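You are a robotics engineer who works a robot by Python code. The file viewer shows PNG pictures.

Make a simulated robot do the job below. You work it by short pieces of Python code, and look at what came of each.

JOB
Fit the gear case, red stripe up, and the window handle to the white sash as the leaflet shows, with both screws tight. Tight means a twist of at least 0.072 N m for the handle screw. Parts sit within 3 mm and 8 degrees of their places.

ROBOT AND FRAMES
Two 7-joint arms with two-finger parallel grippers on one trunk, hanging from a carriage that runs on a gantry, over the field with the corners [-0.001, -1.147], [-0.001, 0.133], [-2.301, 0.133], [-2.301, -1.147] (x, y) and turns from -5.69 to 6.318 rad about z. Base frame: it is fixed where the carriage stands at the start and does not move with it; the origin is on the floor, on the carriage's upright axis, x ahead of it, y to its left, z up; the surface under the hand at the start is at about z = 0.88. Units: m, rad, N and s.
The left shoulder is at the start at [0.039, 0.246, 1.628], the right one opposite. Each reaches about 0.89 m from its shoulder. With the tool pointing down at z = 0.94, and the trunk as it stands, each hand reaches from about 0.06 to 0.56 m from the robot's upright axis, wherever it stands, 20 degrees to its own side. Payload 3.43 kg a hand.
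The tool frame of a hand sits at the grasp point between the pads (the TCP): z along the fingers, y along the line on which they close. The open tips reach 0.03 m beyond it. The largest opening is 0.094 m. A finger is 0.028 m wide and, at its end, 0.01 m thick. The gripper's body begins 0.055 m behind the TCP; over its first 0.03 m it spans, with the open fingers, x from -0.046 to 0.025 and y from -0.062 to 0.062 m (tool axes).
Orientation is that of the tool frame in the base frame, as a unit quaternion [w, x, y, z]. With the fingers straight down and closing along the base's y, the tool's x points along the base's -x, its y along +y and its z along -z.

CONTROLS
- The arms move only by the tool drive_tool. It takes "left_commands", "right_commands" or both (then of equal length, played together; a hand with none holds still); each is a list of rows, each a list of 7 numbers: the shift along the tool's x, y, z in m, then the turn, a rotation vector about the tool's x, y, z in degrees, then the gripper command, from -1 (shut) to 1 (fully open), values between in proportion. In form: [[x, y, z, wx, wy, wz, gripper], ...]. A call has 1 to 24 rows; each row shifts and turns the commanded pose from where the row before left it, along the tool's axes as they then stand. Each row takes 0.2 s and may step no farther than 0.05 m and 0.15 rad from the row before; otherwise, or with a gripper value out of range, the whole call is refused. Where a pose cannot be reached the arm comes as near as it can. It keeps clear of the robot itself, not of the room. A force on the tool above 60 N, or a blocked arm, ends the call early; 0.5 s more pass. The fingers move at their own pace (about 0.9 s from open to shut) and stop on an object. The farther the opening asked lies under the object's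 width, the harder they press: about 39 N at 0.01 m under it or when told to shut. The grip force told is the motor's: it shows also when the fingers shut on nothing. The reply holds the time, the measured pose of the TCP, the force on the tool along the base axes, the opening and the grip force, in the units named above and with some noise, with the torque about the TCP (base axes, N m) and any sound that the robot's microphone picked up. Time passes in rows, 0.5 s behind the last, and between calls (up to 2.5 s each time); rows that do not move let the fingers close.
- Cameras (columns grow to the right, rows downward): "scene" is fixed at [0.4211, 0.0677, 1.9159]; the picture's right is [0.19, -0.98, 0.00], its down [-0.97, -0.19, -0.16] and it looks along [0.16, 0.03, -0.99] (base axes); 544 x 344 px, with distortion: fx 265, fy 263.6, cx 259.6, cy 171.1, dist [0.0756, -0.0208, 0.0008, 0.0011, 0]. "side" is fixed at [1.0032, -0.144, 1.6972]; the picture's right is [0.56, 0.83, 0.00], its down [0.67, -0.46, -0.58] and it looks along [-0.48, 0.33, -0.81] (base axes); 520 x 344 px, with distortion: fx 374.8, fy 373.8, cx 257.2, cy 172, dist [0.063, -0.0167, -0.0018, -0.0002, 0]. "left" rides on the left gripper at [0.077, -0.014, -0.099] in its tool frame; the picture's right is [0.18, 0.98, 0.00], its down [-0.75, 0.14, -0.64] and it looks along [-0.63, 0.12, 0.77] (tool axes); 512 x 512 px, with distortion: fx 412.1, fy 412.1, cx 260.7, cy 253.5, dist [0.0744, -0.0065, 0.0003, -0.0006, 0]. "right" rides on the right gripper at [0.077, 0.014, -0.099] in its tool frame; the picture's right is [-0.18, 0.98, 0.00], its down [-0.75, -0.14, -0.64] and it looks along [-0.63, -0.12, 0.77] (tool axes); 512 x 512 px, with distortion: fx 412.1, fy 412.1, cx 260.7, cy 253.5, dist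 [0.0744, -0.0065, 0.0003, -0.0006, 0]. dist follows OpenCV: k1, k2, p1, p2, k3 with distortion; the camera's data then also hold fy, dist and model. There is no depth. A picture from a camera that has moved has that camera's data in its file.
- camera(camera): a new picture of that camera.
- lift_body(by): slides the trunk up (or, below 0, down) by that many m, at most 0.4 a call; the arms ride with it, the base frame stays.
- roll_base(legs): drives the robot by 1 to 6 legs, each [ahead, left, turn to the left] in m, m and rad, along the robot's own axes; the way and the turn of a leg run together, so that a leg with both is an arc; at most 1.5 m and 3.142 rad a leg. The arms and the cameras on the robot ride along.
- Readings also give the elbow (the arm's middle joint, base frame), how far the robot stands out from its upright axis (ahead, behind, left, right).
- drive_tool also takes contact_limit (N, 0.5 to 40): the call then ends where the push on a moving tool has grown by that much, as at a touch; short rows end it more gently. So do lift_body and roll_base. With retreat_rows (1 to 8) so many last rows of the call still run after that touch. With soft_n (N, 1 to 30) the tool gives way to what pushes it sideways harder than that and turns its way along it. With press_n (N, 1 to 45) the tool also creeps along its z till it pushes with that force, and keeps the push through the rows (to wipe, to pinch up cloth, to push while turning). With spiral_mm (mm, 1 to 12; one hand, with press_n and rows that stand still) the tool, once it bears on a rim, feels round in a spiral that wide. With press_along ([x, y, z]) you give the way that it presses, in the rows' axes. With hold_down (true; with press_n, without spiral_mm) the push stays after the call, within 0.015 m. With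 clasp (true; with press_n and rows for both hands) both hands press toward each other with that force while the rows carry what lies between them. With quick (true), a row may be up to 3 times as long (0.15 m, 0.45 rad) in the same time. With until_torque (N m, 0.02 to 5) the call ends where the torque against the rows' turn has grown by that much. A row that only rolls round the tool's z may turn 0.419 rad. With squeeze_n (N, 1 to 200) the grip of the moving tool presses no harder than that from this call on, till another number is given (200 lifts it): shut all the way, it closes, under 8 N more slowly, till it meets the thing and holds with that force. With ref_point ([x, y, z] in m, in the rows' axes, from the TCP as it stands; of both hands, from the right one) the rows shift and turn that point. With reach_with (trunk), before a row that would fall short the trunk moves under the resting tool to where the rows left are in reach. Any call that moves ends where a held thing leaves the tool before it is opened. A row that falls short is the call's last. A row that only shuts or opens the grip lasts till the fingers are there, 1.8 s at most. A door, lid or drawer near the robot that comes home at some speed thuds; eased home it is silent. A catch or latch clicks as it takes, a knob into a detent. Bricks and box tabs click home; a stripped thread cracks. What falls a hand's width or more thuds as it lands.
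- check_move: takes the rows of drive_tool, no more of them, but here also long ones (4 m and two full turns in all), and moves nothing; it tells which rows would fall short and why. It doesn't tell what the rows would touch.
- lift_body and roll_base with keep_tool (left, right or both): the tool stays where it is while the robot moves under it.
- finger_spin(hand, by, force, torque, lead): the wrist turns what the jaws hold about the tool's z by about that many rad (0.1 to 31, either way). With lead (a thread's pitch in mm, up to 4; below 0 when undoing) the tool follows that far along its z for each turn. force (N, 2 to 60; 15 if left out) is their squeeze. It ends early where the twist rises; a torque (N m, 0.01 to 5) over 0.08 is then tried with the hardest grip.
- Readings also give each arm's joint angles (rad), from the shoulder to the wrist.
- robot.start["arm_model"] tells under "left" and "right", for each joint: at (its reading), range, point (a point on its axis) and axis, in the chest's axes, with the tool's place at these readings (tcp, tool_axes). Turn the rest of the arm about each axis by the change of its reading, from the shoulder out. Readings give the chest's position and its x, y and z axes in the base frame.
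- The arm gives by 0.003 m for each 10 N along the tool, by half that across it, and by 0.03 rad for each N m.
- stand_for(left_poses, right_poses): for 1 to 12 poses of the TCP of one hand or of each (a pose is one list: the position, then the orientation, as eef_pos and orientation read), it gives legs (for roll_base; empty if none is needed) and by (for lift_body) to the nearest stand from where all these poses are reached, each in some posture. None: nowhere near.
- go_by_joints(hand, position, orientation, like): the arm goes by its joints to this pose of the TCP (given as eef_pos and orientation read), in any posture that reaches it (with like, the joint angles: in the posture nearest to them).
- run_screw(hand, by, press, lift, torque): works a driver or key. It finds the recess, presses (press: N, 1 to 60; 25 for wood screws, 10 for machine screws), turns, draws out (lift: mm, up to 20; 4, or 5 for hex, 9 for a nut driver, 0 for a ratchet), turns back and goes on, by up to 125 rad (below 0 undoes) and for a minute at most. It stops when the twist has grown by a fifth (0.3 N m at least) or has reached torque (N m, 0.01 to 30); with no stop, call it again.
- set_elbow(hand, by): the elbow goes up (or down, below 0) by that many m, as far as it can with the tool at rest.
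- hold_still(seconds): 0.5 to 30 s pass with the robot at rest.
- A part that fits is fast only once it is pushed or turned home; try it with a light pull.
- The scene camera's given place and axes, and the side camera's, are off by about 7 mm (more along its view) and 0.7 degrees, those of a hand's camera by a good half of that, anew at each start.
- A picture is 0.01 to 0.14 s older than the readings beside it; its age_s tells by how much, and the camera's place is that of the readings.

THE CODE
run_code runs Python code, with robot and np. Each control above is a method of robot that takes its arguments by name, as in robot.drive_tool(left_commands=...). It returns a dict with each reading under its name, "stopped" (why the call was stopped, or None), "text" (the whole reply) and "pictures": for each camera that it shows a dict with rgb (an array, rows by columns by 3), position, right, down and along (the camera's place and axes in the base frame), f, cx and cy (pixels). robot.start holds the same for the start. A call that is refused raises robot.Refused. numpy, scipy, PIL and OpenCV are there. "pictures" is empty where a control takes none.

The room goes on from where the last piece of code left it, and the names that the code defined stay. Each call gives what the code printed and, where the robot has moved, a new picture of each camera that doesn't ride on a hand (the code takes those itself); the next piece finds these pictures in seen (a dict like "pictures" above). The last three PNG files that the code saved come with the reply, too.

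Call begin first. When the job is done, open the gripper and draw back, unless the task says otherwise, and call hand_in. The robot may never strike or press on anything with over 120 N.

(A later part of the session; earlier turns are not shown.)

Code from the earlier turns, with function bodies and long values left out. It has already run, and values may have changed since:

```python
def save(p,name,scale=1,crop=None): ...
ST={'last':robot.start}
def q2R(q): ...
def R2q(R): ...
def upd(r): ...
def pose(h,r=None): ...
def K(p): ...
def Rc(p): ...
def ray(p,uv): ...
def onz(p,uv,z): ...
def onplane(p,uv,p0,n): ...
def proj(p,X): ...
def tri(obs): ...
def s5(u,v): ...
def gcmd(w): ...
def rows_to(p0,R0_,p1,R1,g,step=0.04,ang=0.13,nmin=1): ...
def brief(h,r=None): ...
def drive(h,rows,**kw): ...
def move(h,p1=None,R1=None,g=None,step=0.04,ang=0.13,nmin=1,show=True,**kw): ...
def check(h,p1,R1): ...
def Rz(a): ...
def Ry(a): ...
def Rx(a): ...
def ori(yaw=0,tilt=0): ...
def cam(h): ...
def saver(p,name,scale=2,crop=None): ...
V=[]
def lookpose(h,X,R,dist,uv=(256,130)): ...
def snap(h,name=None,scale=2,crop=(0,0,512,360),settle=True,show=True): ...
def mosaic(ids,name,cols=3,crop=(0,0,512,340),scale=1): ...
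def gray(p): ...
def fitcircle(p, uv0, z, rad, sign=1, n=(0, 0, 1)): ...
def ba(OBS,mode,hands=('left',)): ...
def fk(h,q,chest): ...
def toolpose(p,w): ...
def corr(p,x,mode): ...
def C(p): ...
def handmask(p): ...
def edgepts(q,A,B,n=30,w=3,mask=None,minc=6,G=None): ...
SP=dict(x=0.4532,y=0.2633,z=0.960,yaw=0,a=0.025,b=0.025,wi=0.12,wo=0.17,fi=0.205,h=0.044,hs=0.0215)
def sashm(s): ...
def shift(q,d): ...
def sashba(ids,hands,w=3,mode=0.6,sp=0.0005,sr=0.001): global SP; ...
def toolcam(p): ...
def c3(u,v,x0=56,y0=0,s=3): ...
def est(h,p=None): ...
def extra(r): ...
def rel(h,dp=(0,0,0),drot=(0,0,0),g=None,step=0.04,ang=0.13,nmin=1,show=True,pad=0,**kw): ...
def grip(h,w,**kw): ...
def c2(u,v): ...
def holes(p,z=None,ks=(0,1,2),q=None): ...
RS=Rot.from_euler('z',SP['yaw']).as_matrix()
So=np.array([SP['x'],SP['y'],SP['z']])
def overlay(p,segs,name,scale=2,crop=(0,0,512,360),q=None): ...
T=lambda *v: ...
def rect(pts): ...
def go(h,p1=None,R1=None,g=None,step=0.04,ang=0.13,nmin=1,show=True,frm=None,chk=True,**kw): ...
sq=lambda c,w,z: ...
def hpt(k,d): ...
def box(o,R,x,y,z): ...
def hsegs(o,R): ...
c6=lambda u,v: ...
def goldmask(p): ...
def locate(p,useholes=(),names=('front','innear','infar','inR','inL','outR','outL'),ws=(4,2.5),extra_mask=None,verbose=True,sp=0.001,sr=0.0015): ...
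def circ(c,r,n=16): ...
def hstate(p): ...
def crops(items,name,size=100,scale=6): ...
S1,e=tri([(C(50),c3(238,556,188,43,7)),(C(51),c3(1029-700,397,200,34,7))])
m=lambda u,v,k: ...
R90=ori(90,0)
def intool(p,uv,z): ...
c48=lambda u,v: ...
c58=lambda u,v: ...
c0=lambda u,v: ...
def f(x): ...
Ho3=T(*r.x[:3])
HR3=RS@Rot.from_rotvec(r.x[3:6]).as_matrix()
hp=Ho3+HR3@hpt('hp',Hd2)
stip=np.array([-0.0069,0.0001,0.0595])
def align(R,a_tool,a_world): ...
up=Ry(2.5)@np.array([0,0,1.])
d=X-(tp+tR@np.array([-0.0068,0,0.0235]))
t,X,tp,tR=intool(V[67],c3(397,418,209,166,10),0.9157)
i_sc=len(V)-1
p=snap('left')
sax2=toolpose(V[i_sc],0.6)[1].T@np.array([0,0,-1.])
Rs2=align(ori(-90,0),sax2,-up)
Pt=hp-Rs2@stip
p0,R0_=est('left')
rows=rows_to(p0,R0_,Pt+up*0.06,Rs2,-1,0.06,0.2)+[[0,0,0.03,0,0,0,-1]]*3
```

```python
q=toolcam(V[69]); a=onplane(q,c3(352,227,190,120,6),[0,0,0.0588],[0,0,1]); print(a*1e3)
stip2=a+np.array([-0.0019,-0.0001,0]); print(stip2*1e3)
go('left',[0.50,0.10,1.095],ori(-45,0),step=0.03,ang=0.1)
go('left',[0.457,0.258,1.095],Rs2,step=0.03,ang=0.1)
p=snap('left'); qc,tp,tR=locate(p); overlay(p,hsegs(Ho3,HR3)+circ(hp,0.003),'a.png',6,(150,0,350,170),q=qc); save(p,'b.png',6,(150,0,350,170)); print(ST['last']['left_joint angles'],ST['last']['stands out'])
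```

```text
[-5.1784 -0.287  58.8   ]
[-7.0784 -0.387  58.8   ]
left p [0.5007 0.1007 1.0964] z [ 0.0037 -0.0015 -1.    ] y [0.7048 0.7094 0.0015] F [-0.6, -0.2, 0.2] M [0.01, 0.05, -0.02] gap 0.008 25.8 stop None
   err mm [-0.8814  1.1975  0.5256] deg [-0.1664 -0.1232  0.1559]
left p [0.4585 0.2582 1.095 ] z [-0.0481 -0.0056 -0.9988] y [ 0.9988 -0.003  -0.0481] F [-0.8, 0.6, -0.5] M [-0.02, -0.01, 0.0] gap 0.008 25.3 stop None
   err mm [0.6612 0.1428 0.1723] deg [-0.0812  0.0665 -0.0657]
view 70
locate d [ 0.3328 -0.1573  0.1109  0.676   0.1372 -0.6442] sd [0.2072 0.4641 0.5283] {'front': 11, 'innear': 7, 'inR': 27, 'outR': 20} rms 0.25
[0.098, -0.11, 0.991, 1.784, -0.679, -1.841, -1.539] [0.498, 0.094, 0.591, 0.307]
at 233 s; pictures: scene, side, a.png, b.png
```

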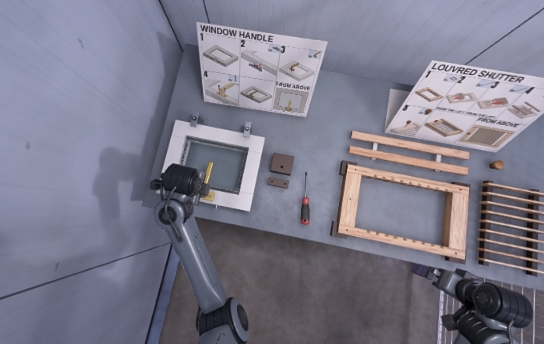

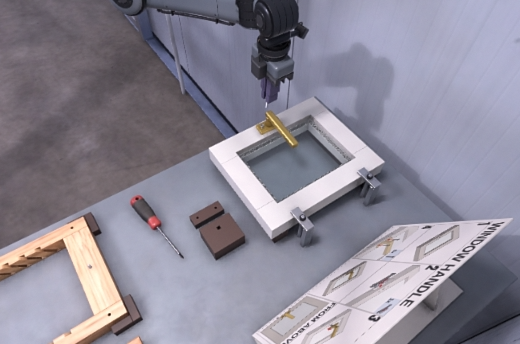

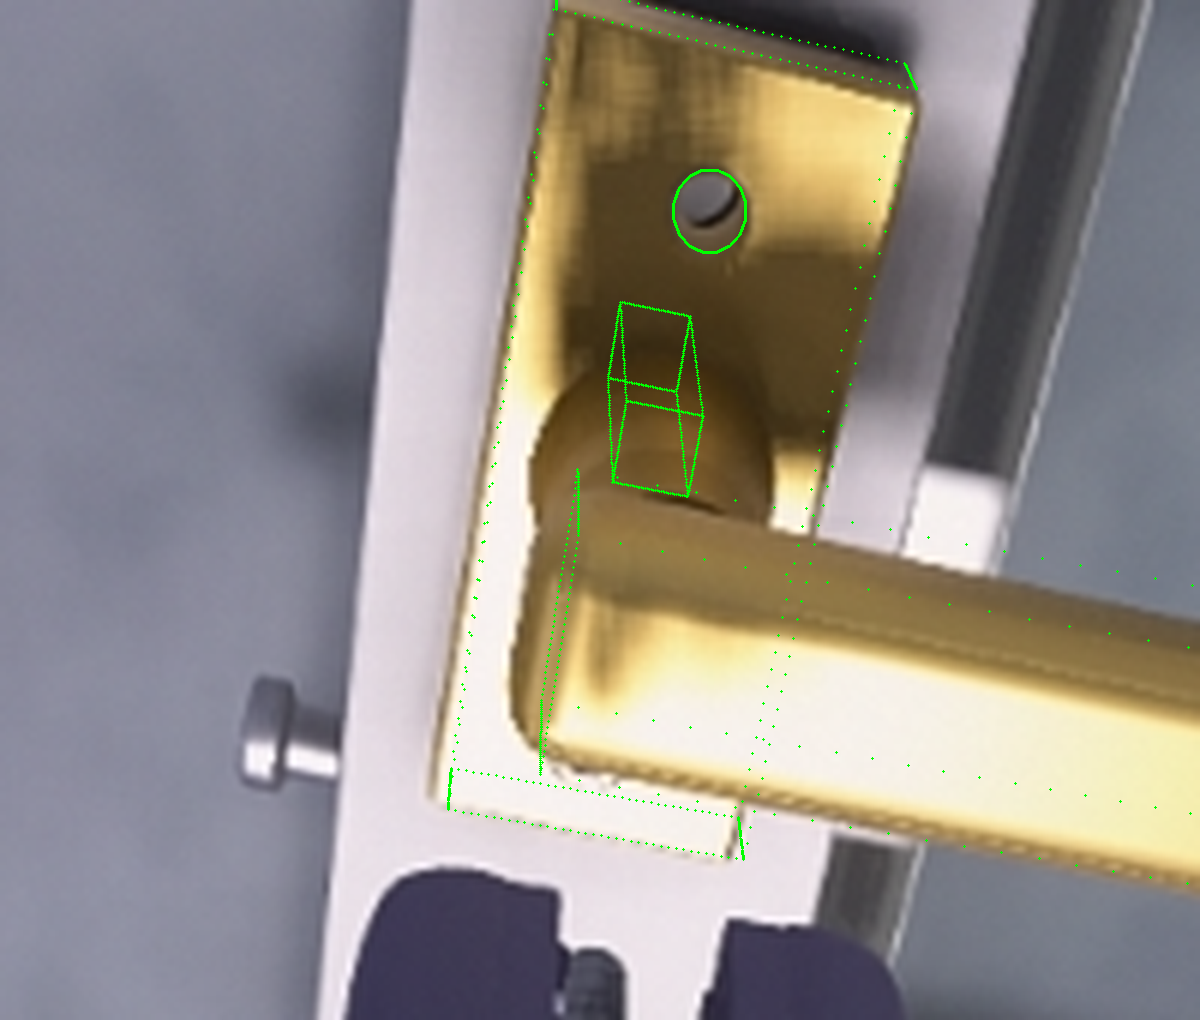

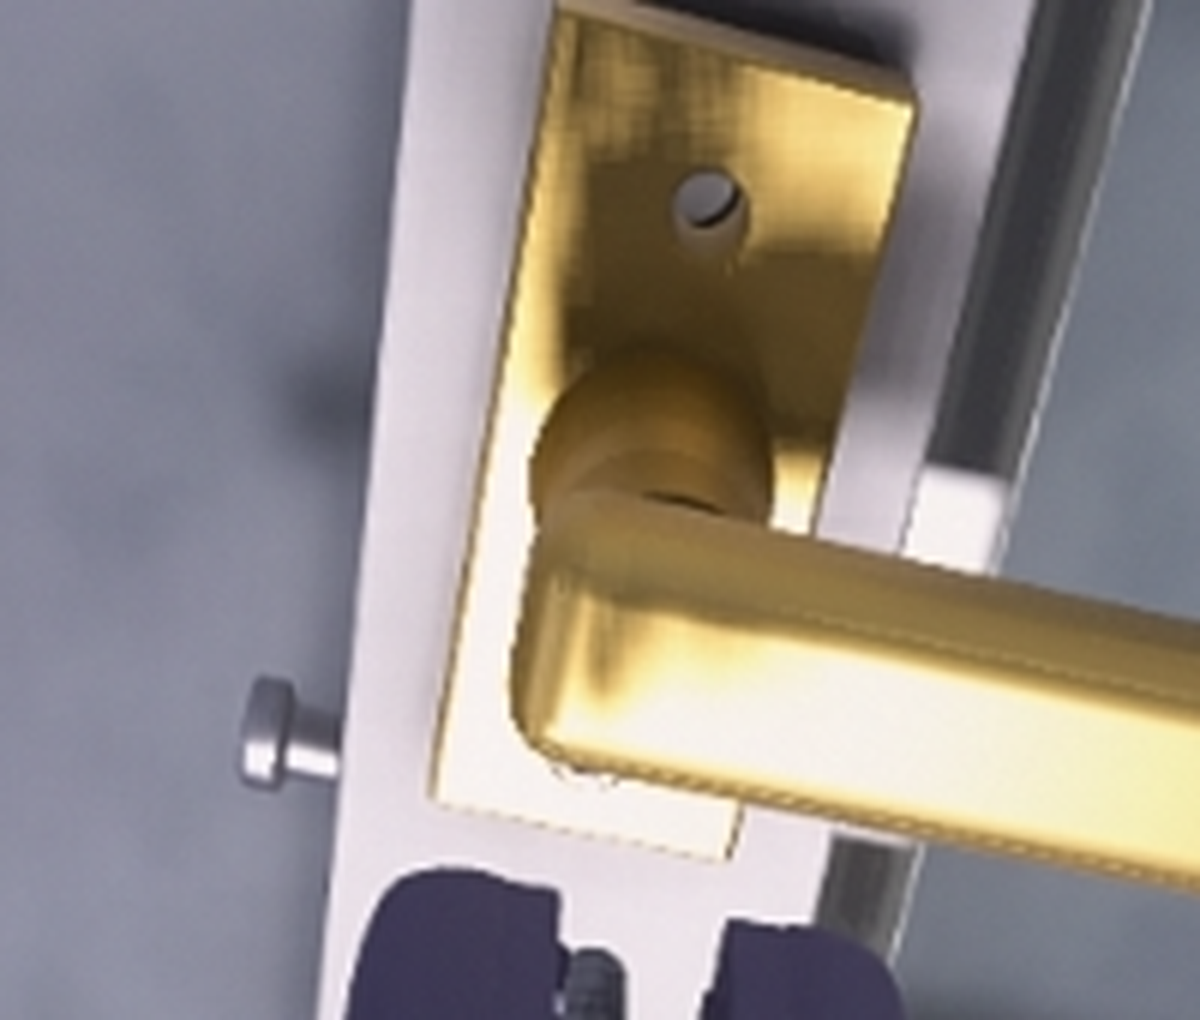

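```python
hp2=onz(qc,c3(712,215,150,0,6),hp[2]-0.0003); print((hp2-hp)*1e3)
go('left',hp2+up*0.062-Rs2@stip2+[0,0.003,0],Rs2,step=0.015)
go('left',hp2+up*0.005-Rs2@stip2,Rs2,step=0.006,contact_limit=3)
p=snap('left'); overlay(p,circ(hp2,0.003),'a.png',6,(170,90,350,250)); save(p,'b.png',6,(170,90,350,250))
tp,tR=toolpose(p,0.6); print((tp+tR@stip2-hp2)*1e3)
```

```text
[ 0.276  -0.3001 -0.3   ]
left p [0.4632 0.293  1.091 ] z [-0.0452 -0.0029 -0.999 ] y [ 0.999   0.0028 -0.0452] F [-0.3, 1.0, -0.5] M [0.01, 0.0, 0.04] gap 0.008 25.6 stop None
   err mm [ 1.3358 -0.3997 -0.3385] deg [-0.0127  0.0367  0.1471]
left p [0.4584 0.2922 1.0335] z [-0.0467 -0.0012 -0.9989] y [ 0.9989 -0.0071 -0.0467] F [-0.2, 0.0, 0.2] M [-0.03, 0.02, -0.02] gap 0.008 26.1 stop None
   err mm [-0.9682  1.3601 -0.1133] deg [ 0.1003  0.1029 -0.3867]
view 71
[-0.8412  1.5148  5.1829]
at 237 s; pictures: scene, side, a.png, b.png
```

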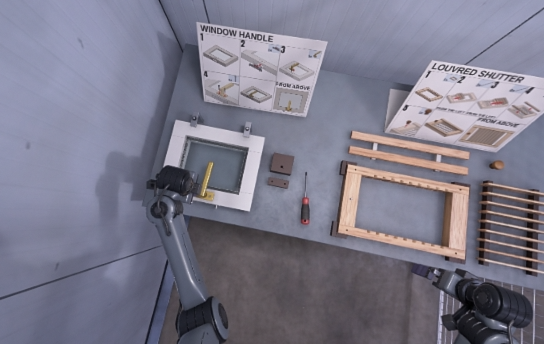

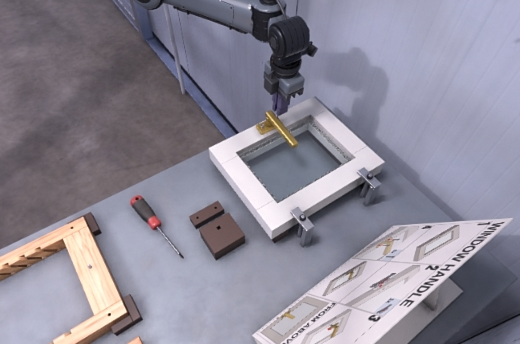

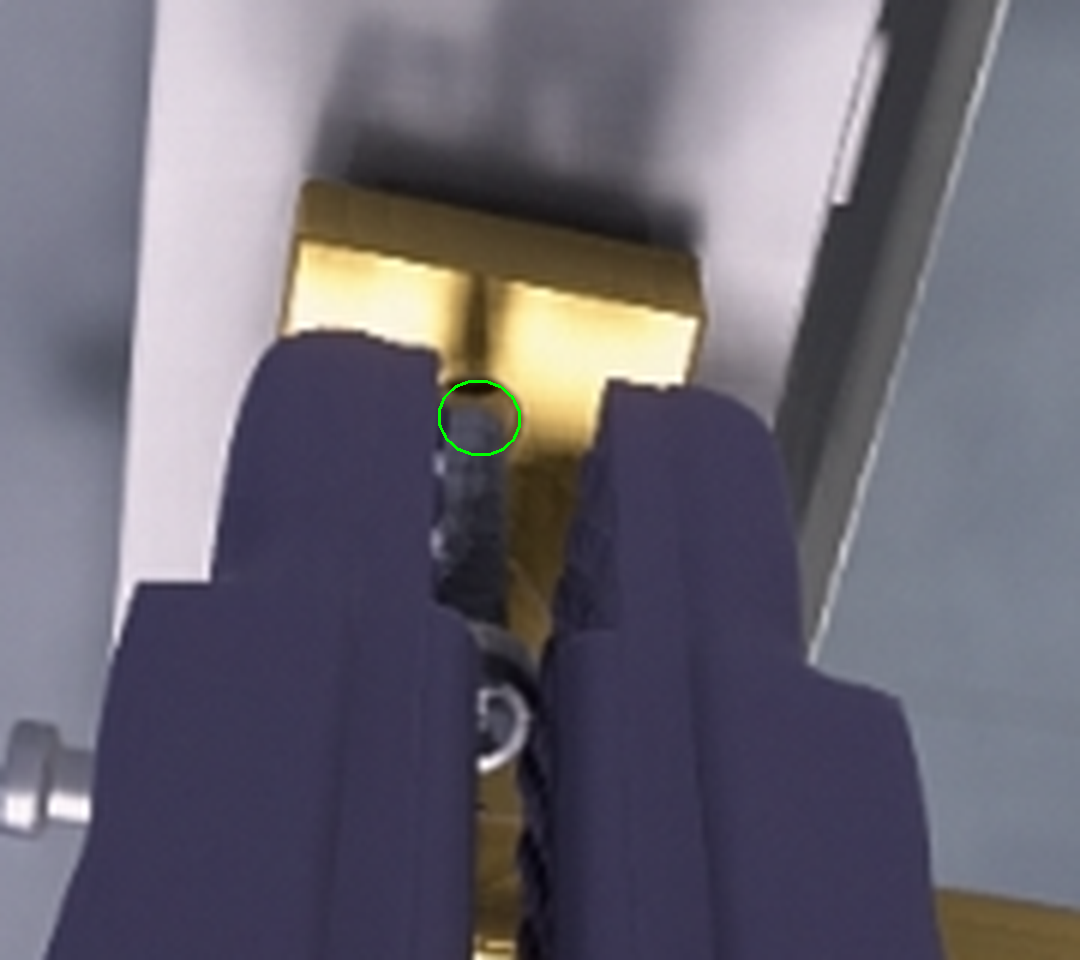

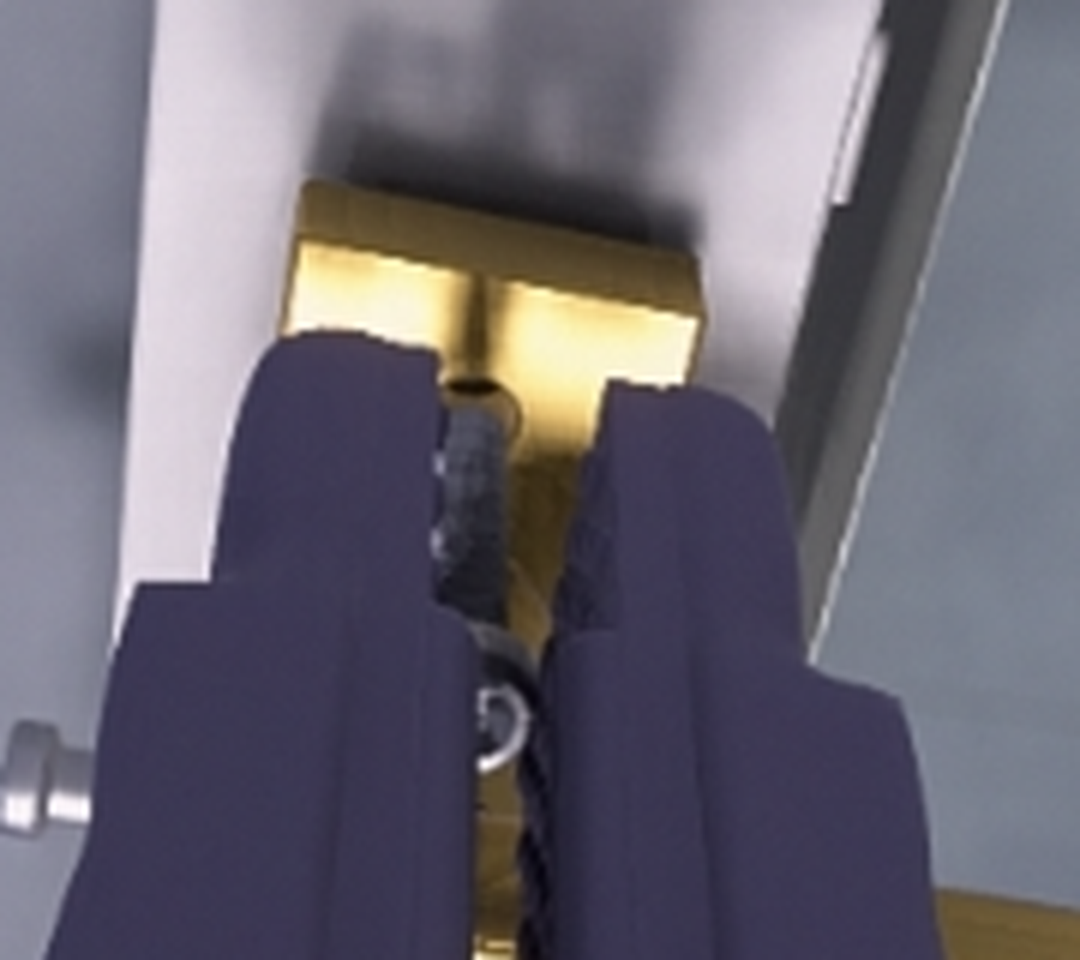

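```python
rel('left',[0.0009,-0.0015,0],show=False)
rel('left',-up*0.004,step=0.001,contact_limit=2)
p=snap('left'); save(p,'a.png',6,(170,90,350,250)); tp,tR=toolpose(p,0.6); print((tp+tR@stip2-hp2)*1e3,ST['last']['left_mean force'])
rel('left',-up*0.006,step=0.001,contact_limit=2)
p=snap('left'); save(p,'b.png',6,(170,90,350,250)); tp,tR=toolpose(p,0.6); print((tp+tR@stip2-hp2)*1e3,ST['last']['left_mean force'])
```

```text
left p [0.4608 0.2907 1.0316] z [-0.0467 -0.0012 -0.9989] y [ 0.9989 -0.0071 -0.0467] F [1.2, -0.4, 0.0] M [0.02, 0.0, -0.01] gap 0.008 26.2 stop None
view 72
[ 0.6884 -0.9275  1.6716] [-0.2, -0.14, -0.2]
left p [0.4593 0.2905 1.0251] z [-0.0467 -0.0012 -0.9989] y [ 0.9989 -0.0071 -0.0467] F [0.3, -0.5, -0.8] M [-0.03, -0.02, 0.03] gap 0.008 25.7 stop None
view 73
[-0.5679 -0.205  -5.3718] [-0.16, 0.07, 0.28]
at 242 s; pictures: scene, side, a.png, b.png
```

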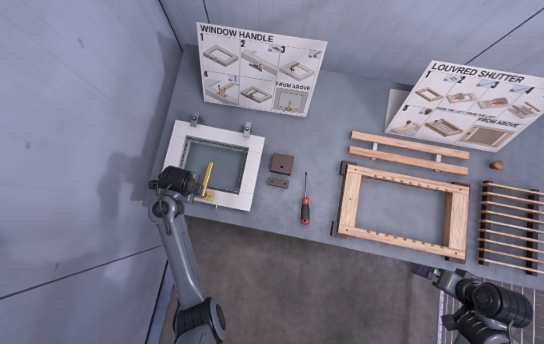

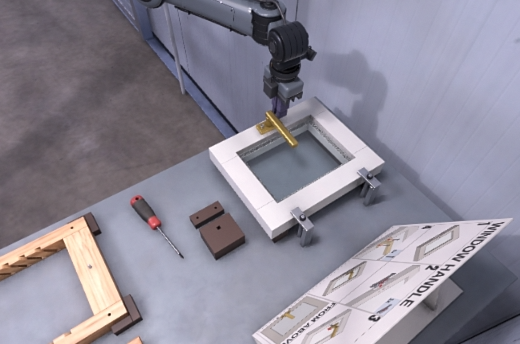

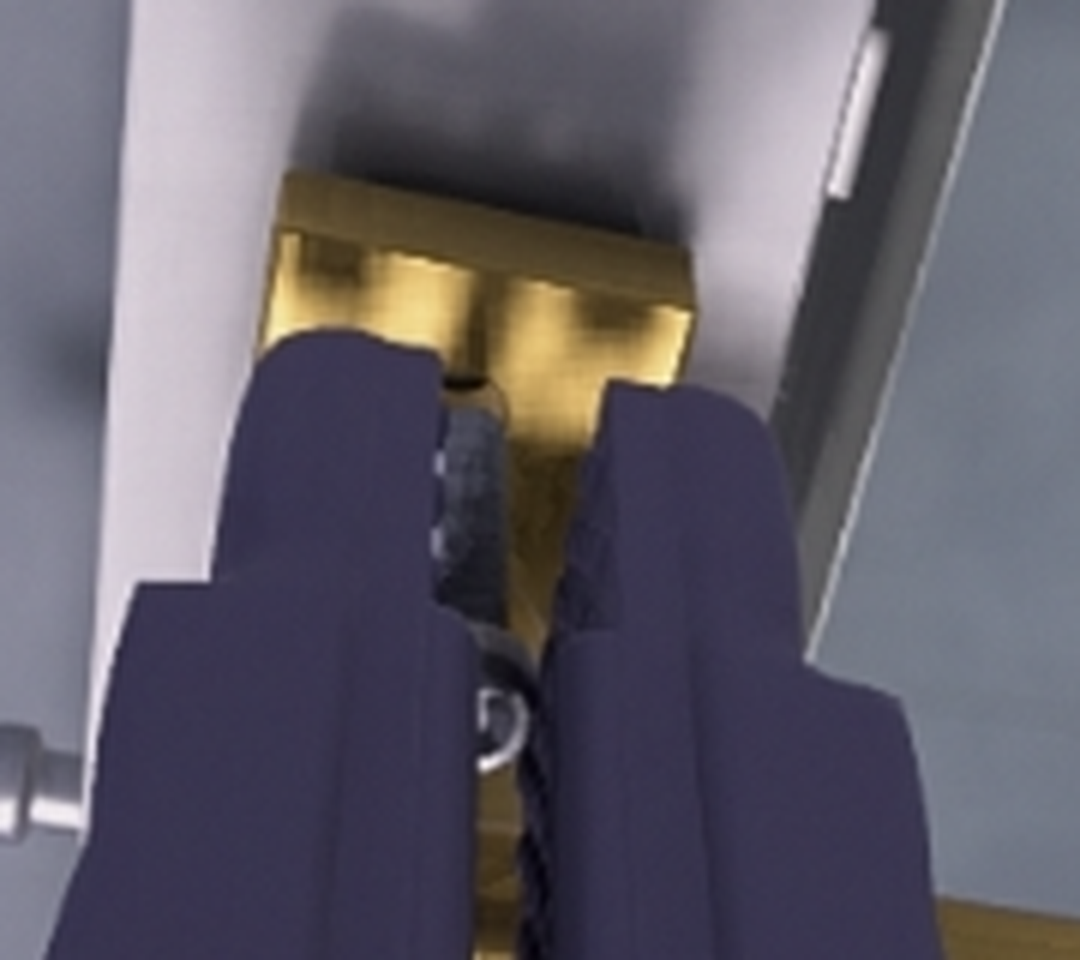

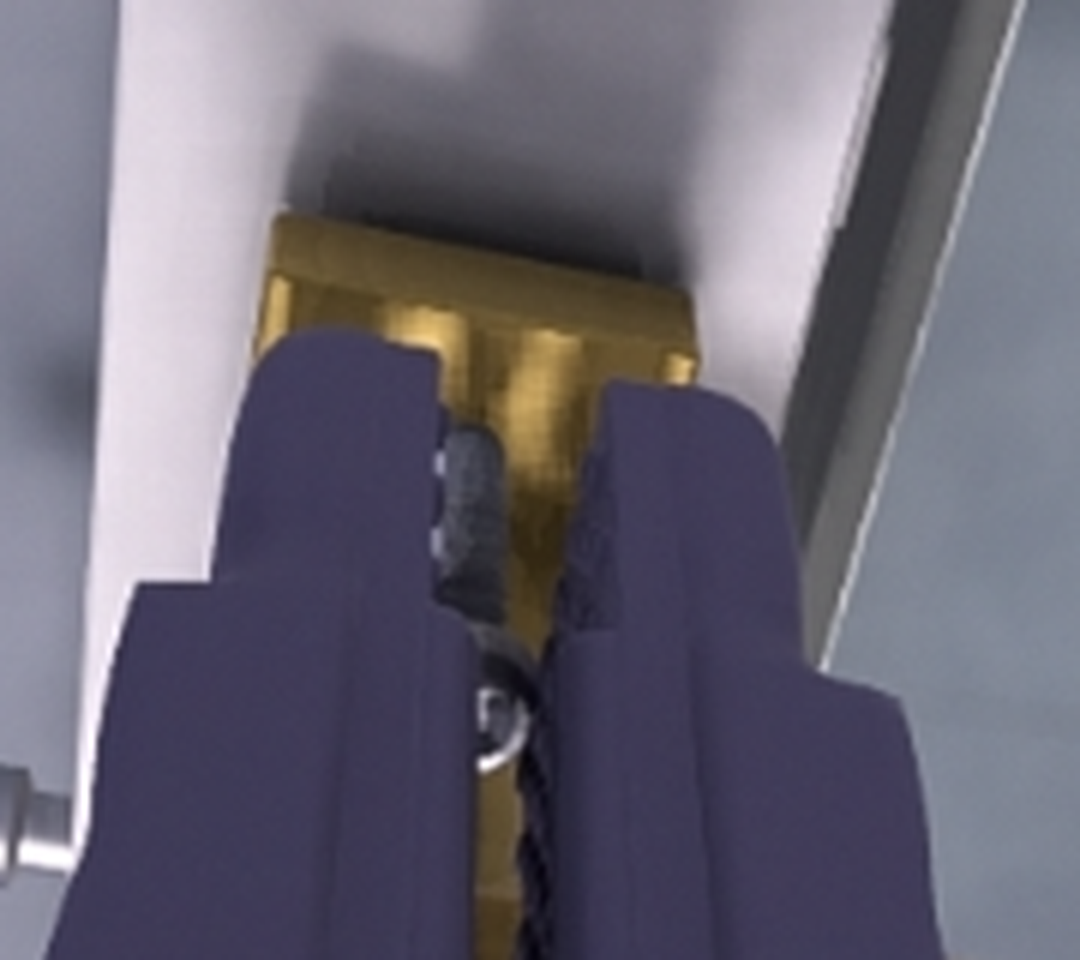

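```python
r=rel('left',-up*0.011+[-0.0002,0,0],step=0.001,contact_limit=2.5)
p=snap('left'); tp,tR=toolpose(p,0.6); print((tp+tR@stip2-hp2)*1e3,ST['last']['left_mean force']); save(p,'a.png',6,(170,110,350,270))
if not r['stopped']:
    rel('left',-up*0.0110,step=0.001,contact_limit=2.5)
    p=snap('left'); tp,tR=toolpose(p,0.6); print((tp+tR@stip2-hp2)*1e3,ST['last']['left_mean force']); save(p,'b.png',6,(170,110,350,270))
```

```text
>> stopped in row 11 (left hand): the force on the tool changed by as much as was asked; the commanded pose now lies on the row's line, as far along as the tool got
left p [0.4579 0.2906 1.0168] z [-0.0467 -0.0012 -0.9989] y [ 0.9989 -0.0071 -0.0467] F [-0.6, 0.1, 0.2] M [-0.03, 0.03, 0.0] gap 0.008 26.1 stop stopped in row 11 (left hand): the force on the tool changed by as much as was asked; the commanded pose now lies on the row's line, as far along as the tool got
view 74
[ -1.6341  -0.7749 -11.7332] [0.16, -0.29, 0.25]
at 245 s; pictures: scene, side, a.png
```

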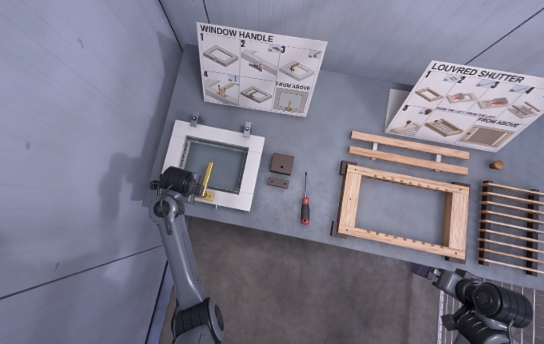

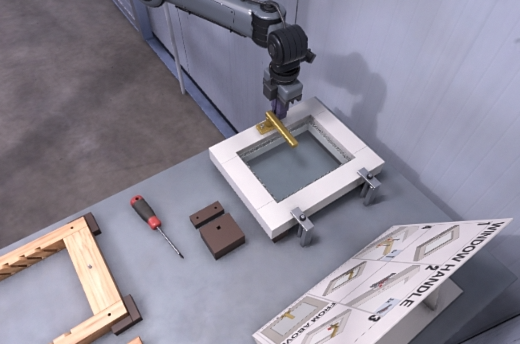

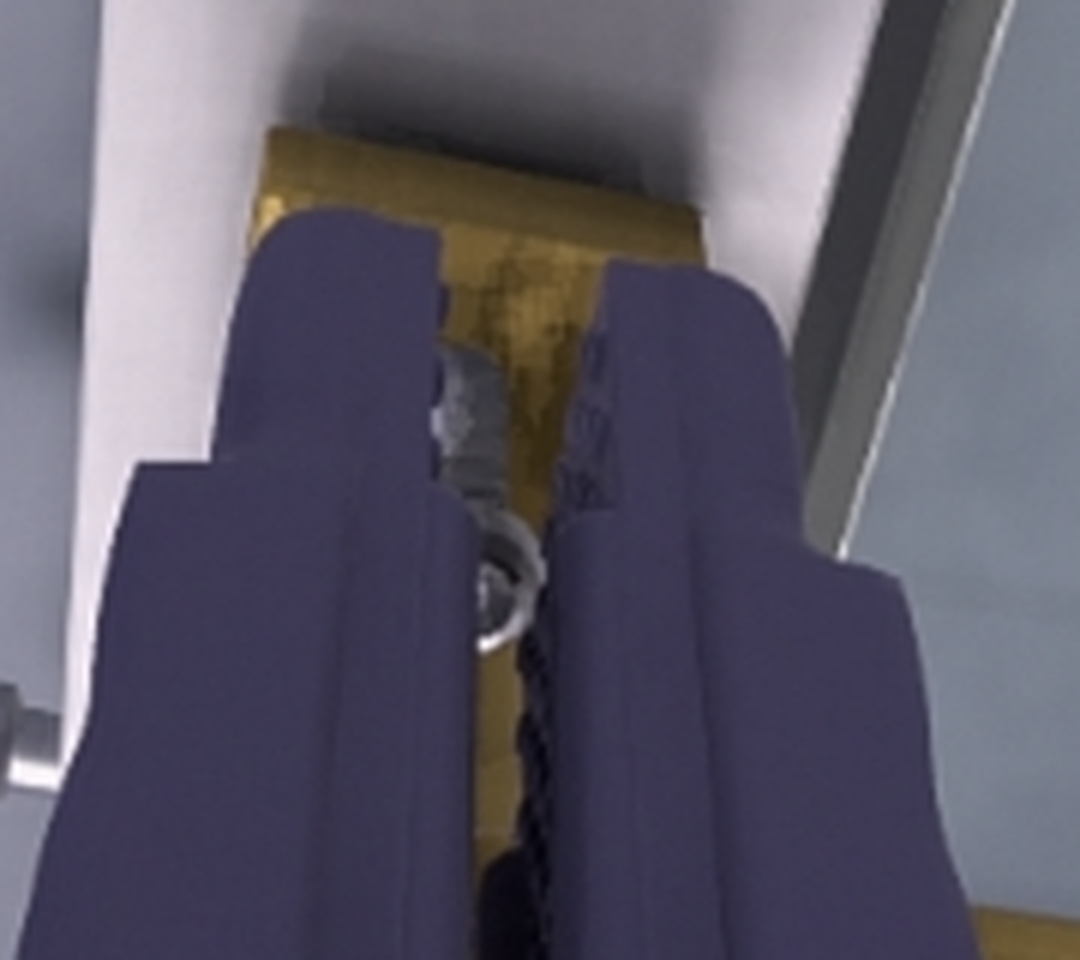

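```python
for i in (72,73,74):
    q,tp,tR=locate(V[i],names=('front','innear','inR','outR')); print(RS.T@(tp+tR@stip2-So)*1e3)
overlay(V[74],list(sashm(SP)[0].values()),'a.png',3,(0,0,512,330),q=q)
```

```text
locate d [-0.3345 -0.0014 -0.364  -0.0649  0.0562  0.3695] sd [0.1418 1.     0.3909] {'front': 10, 'innear': 8} rms 0.25
[ 2.275  20.4377 12.5238]
locate d [ 0.656   0.0023 -0.1035  0.0238 -0.118  -0.2891] sd [0.1317 1.     0.3672] {'front': 10, 'innear': 11} rms 0.55
[ 2.0186 21.1758  5.7389]
locate d [ 1.4593  0.0035 -0.3828 -0.1769 -0.2445  0.6133] sd [0.1223 1.     0.3386] {'front': 10, 'innear': 10} rms 0.51
[ 1.7696 20.5875 -0.901 ]
at 245 s; pictures: a.png
```

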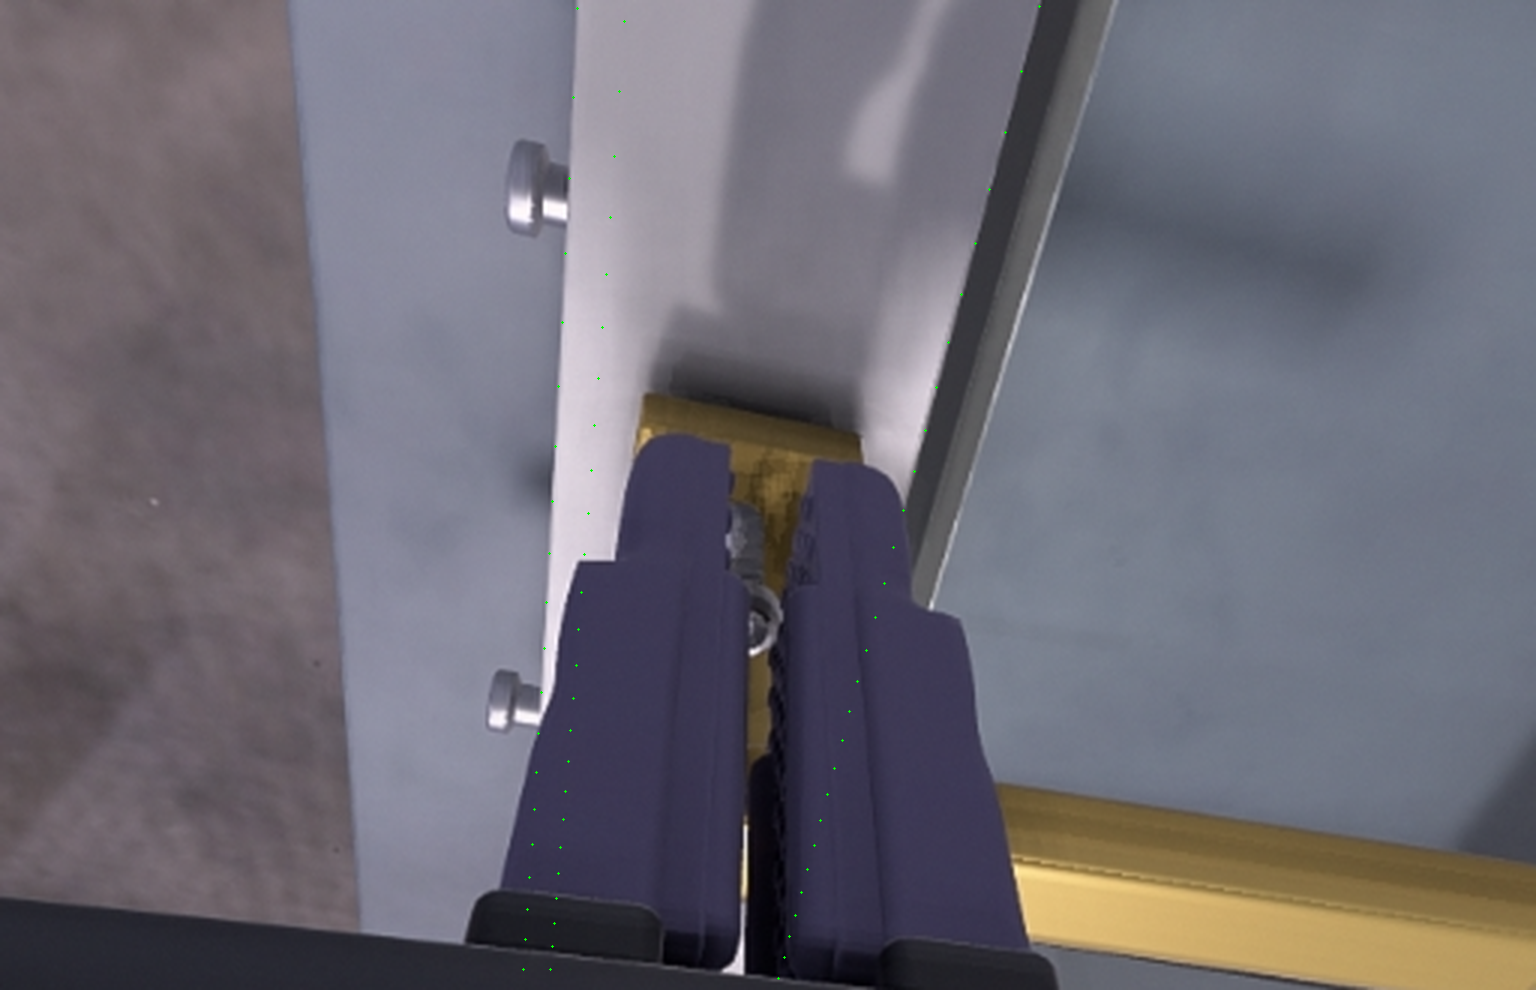

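```python
rel('left',[0,0,0.0006],show=False)
rel('left',[-0.0013,0.0005,0],step=0.0005,pad=3); print(ST['last']['left_mean force'])
r=rel('left',-up*0.008,step=0.001,contact_limit=2.5)
p=snap('left'); q,tp,tR=locate(p,names=('front','innear')); print(RS.T@(tp+tR@stip2-So)*1e3,ST['last']['left_mean force']); save(p,'a.png',6,(170,110,350,270))
```

```text
left p [0.4582 0.2905 1.0177] z [-0.0467 -0.0012 -0.9989] y [ 0.9989 -0.0071 -0.0467] F [-0.1, 0.3, -0.2] M [-0.01, 0.01, 0.01] gap 0.008 26.0 stop None
[0.1, 0.3, -0.1]
left p [0.4568 0.2909 1.0099] z [-0.0467 -0.0012 -0.9989] y [ 0.9989 -0.0071 -0.0467] F [-0.3, 0.2, -0.7] M [-0.03, -0.01, 0.01] gap 0.008 26.0 stop None
view 75
locate d [-0.4158 -0.0015 -0.2528 -0.1008  0.0577  0.2672] sd [0.1129 1.     0.3067] {'front': 8, 'innear': 11} rms 0.2
[-0.3403 21.4859 -8.7211] [0.03, 0.13, -0.04]
at 249 s; pictures: scene, side, a.png
```

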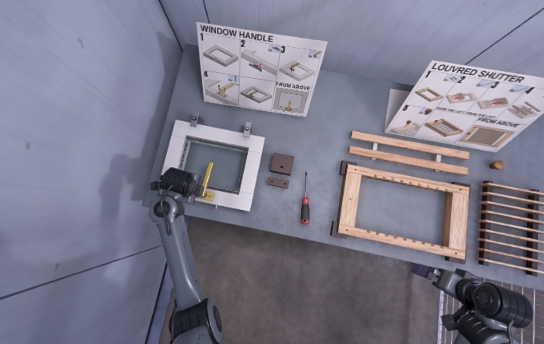

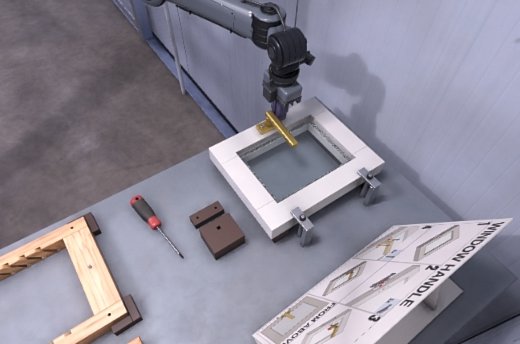

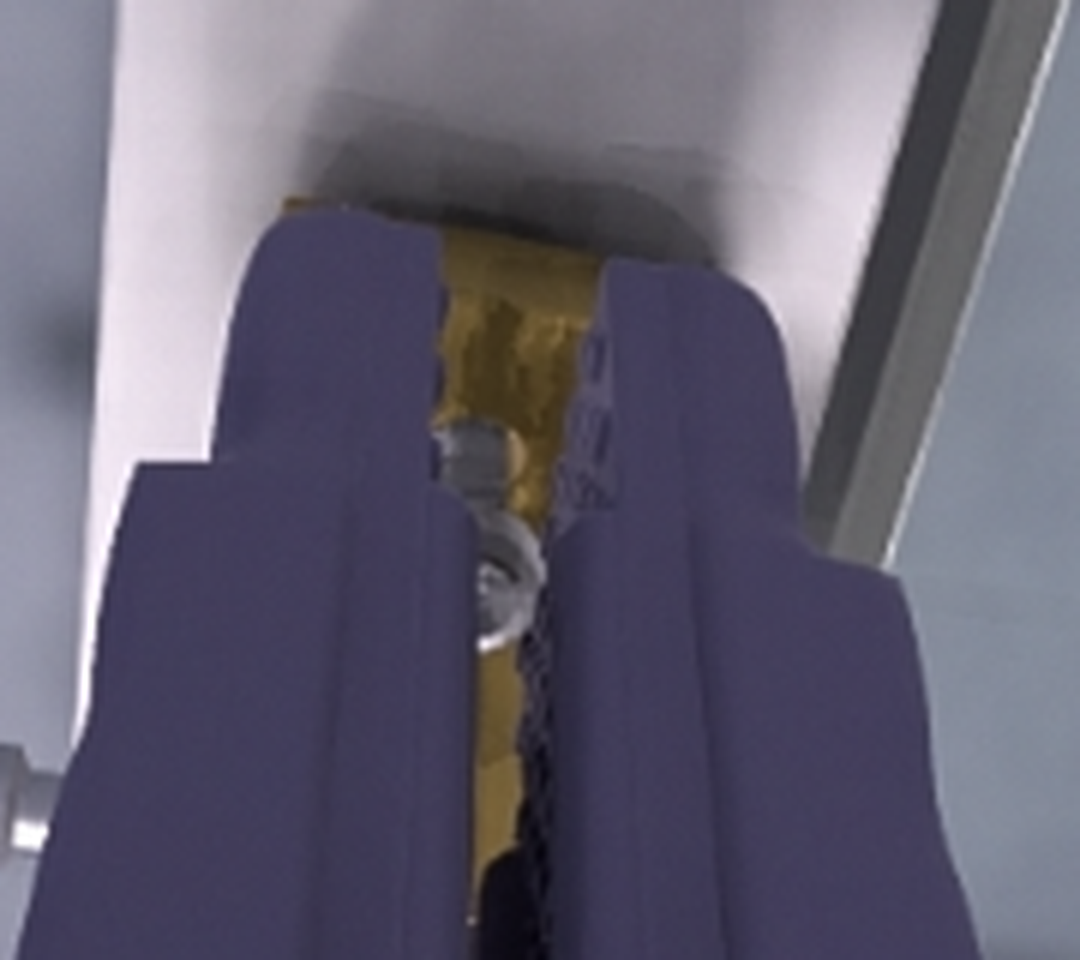

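```python
r=rel('left',[0.0003,0.0002,-0.0065],step=0.001,contact_limit=2.5)
grip('left',0.018)
p=snap('left'); save(p,'a.png',6,(170,110,350,270))
rel('left',[0,0.002,0.012],step=0.004,contact_limit=3)
rel('left',[0,0,0.055],step=0.008,contact_limit=3)
R=ori(0,35); P=lookpose('left',T(0,0,0.012),R,0.19,(256,100)); print(P)
go('left',[0.45,0.27,1.08],ori(-40,15),g=1)
go('left',[0.43,0.265,1.065],ori(0,30))
go('left',P,R,step=0.02)
p=snap('left'); qf,tp,tR=locate(p,names=('front','innear','inR','inL','bot')); save(p,'b.png',7,(150,40,370,170))
```

```text
left p [0.4584 0.2915 1.0039] z [-0.0481 -0.0027 -0.9988] y [ 0.9988 -0.0071 -0.0481] F [-1.1, 0.2, 1.0] M [0.01, 0.03, -0.02] gap 0.008 26.3 stop None
left p [0.4585 0.2915 1.0038] z [-0.0481 -0.0027 -0.9988] y [ 0.9988 -0.0071 -0.0481] F [-0.4, 0.1, -0.3] M [-0.03, 0.03, 0.01] gap 0.0179 0.0 stop None
view 76
left p [0.4574 0.2934 1.016 ] z [-0.0467 -0.0012 -0.9989] y [ 0.9989 -0.0071 -0.0467] F [-0.9, -0.4, 0.1] M [0.0, 0.0, 0.02] gap 0.0179 0.2 stop None
left p [0.4567 0.2929 1.0705] z [-0.0481 -0.0027 -0.9988] y [ 0.9988 -0.0071 -0.0481] F [0.8, -0.3, 0.7] M [0.01, 0.0, 0.01] gap 0.0179 0.1 stop None
[0.4191 0.2677 1.0447]
left p [0.4515 0.2698 1.0788] z [ 0.1954 -0.1702 -0.9658] y [ 0.643   0.7659 -0.0049] F [0.6, -0.1, 0.4] M [0.02, 0.0, 0.0] gap 0.0937 0.0 stop None
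   err mm [-0.3056 -0.4508 -0.8622] deg [-0.2424  0.1378  0.0231]
left p [0.431  0.2649 1.0641] z [ 0.5019  0.0033 -0.8649] y [0.0009 1.     0.0044] F [-1.2, -0.8, -0.2] M [-0.02, 0.01, 0.01] gap 0.0937 0.1 stop None
   err mm [ 0.5118  0.6934 -1.1993] deg [ 0.3273 -0.1829 -0.076 ]
left p [0.4201 0.2671 1.0466] z [ 0.576  -0.0032 -0.8175] y [-0.0007  1.     -0.0044] F [-0.7, 0.3, 0.8] M [0.02, -0.01, 0.02] gap 0.0937 0.0 stop None
   err mm [ 0.2618 -0.1429  0.9246] deg [-0.1013 -0.1152  0.0166]
view 77
locate d [ 0.9642 -0.1379  0.1124  1.1146  0.3444 -0.5438] sd [0.1281 0.3071 0.1805] {'front': 15, 'innear': 26, 'inR': 15, 'inL': 15} rms 0.41
at 263 s; pictures: scene, side, a.png, b.png
```

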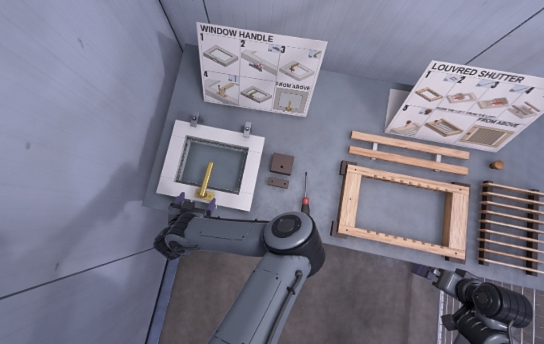

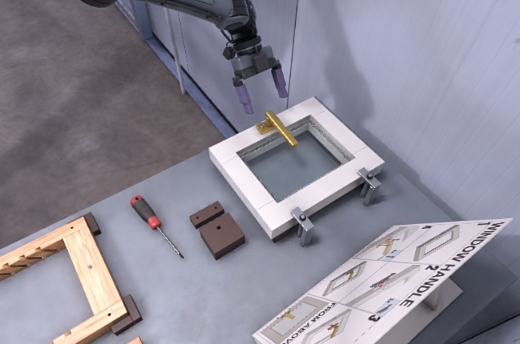

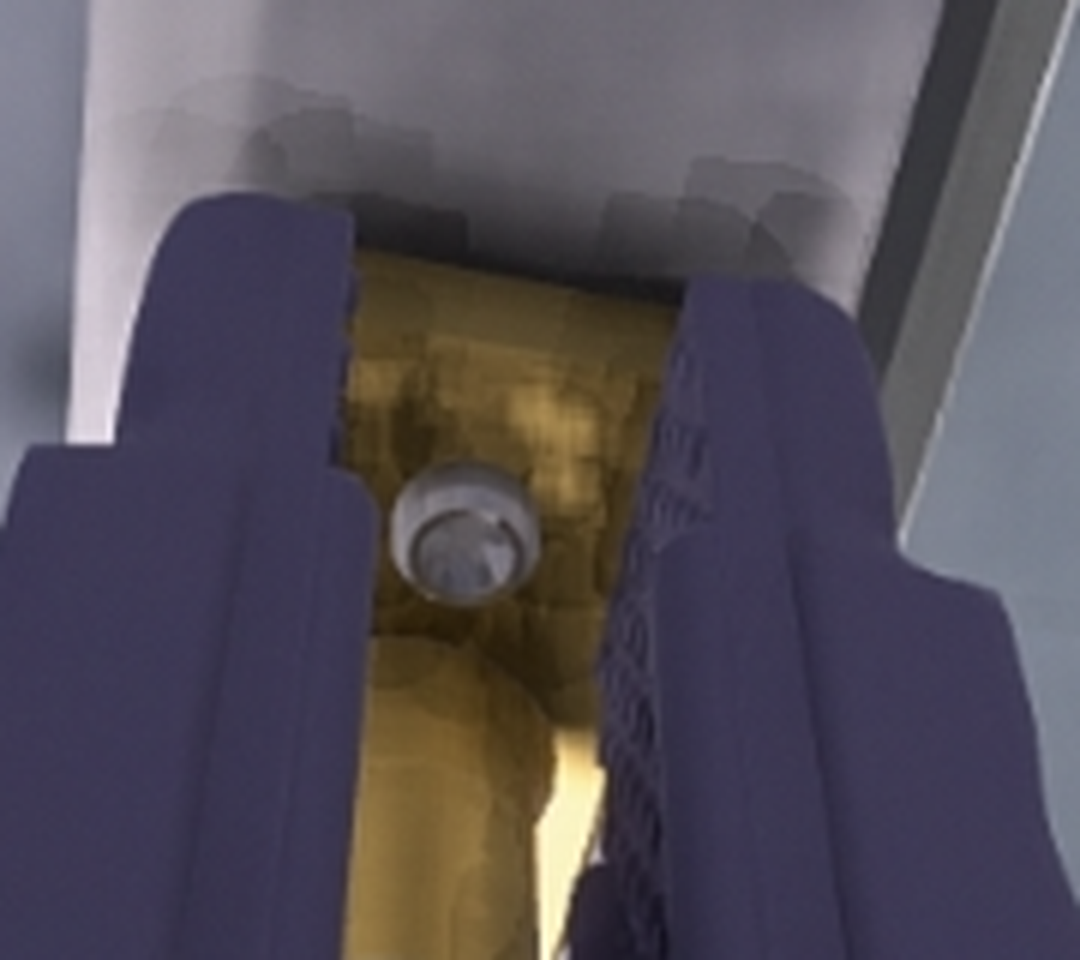

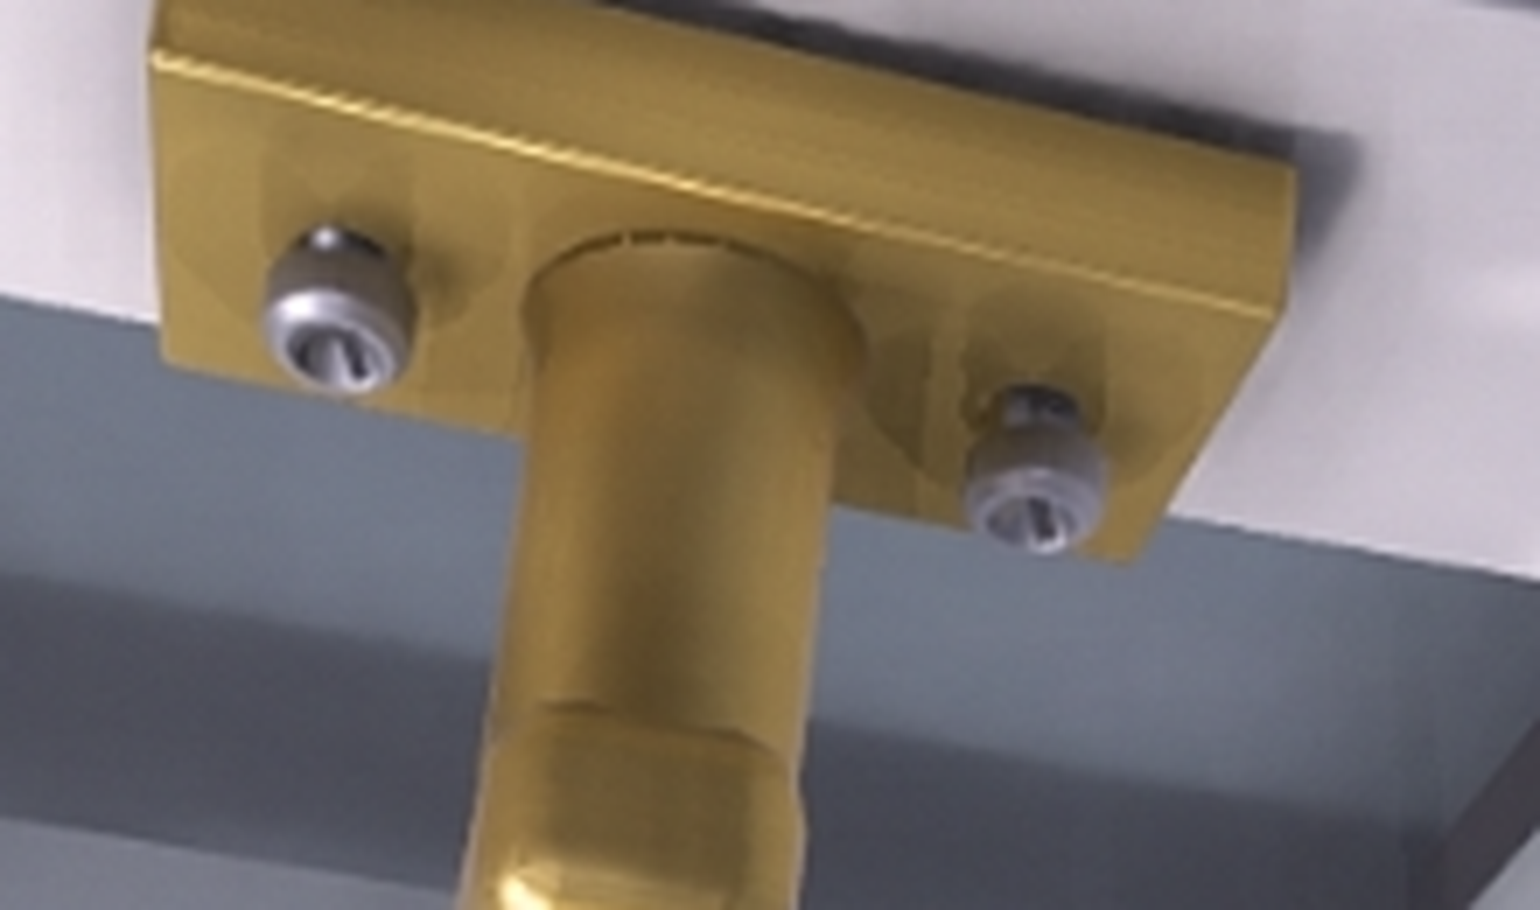

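```python
print(ST['last']['left_joint angles'],ST['last']['left_elbow'],ST['last']['chest position'])
R=ori(0,0); P=np.array([0.468,0.275,1.065])
print(check('left',P,R))
go('left',[0.43,0.267,1.07],ori(0,25))
go('left',P,R,step=0.02)
p=snap('left'); qt,tp,tR=locate(p); u=proj(qt,T(0,0,0.018)); print(u); save(p,'a.png',7,(130,20,350,150))
print(ST['last']['left_joint angles'],ST['last']['left_elbow'])
```

```text
[1.096, -0.155, 2.337, 1.906, 0.424, -1.271, -2.499] [0.3833, -0.0138, 1.4125] [-0.0016, -0.1011, 1.5855]
every row is in reach
left p [0.4312 0.2667 1.0697] z [ 0.4273 -0.0011 -0.9041] y [-0.0035  1.     -0.0028] F [-0.4, -0.2, 0.7] M [0.01, 0.02, 0.01] gap 0.0937 0.0 stop None
   err mm [ 0.7147 -0.8702 -0.1319] deg [-0.1331 -0.2378  0.1606]
left p [0.4685 0.2754 1.0659] z [-0.004  0.004 -1.   ] y [-0.002  1.     0.004] F [0.4, -0.2, -0.4] M [0.0, 0.01, 0.0] gap 0.0937 0.0 stop None
   err mm [-0.3886  0.116  -0.399 ] deg [0.1973 0.3198 0.1005]
view 78
locate d [-0.034   0.0348  0.2506 -0.2292 -0.8512  0.3767] sd [0.1878 0.3572 0.3331] {'front': 15, 'innear': 32, 'inL': 9, 'outL': 5} rms 0.29
[229.7554  82.1969]
[0.92, -0.138, 1.639, 1.545, 1.379, -0.634, -2.585] [0.3685, 0.0094, 1.3756]
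at 266 s; pictures: scene, side, a.png
```

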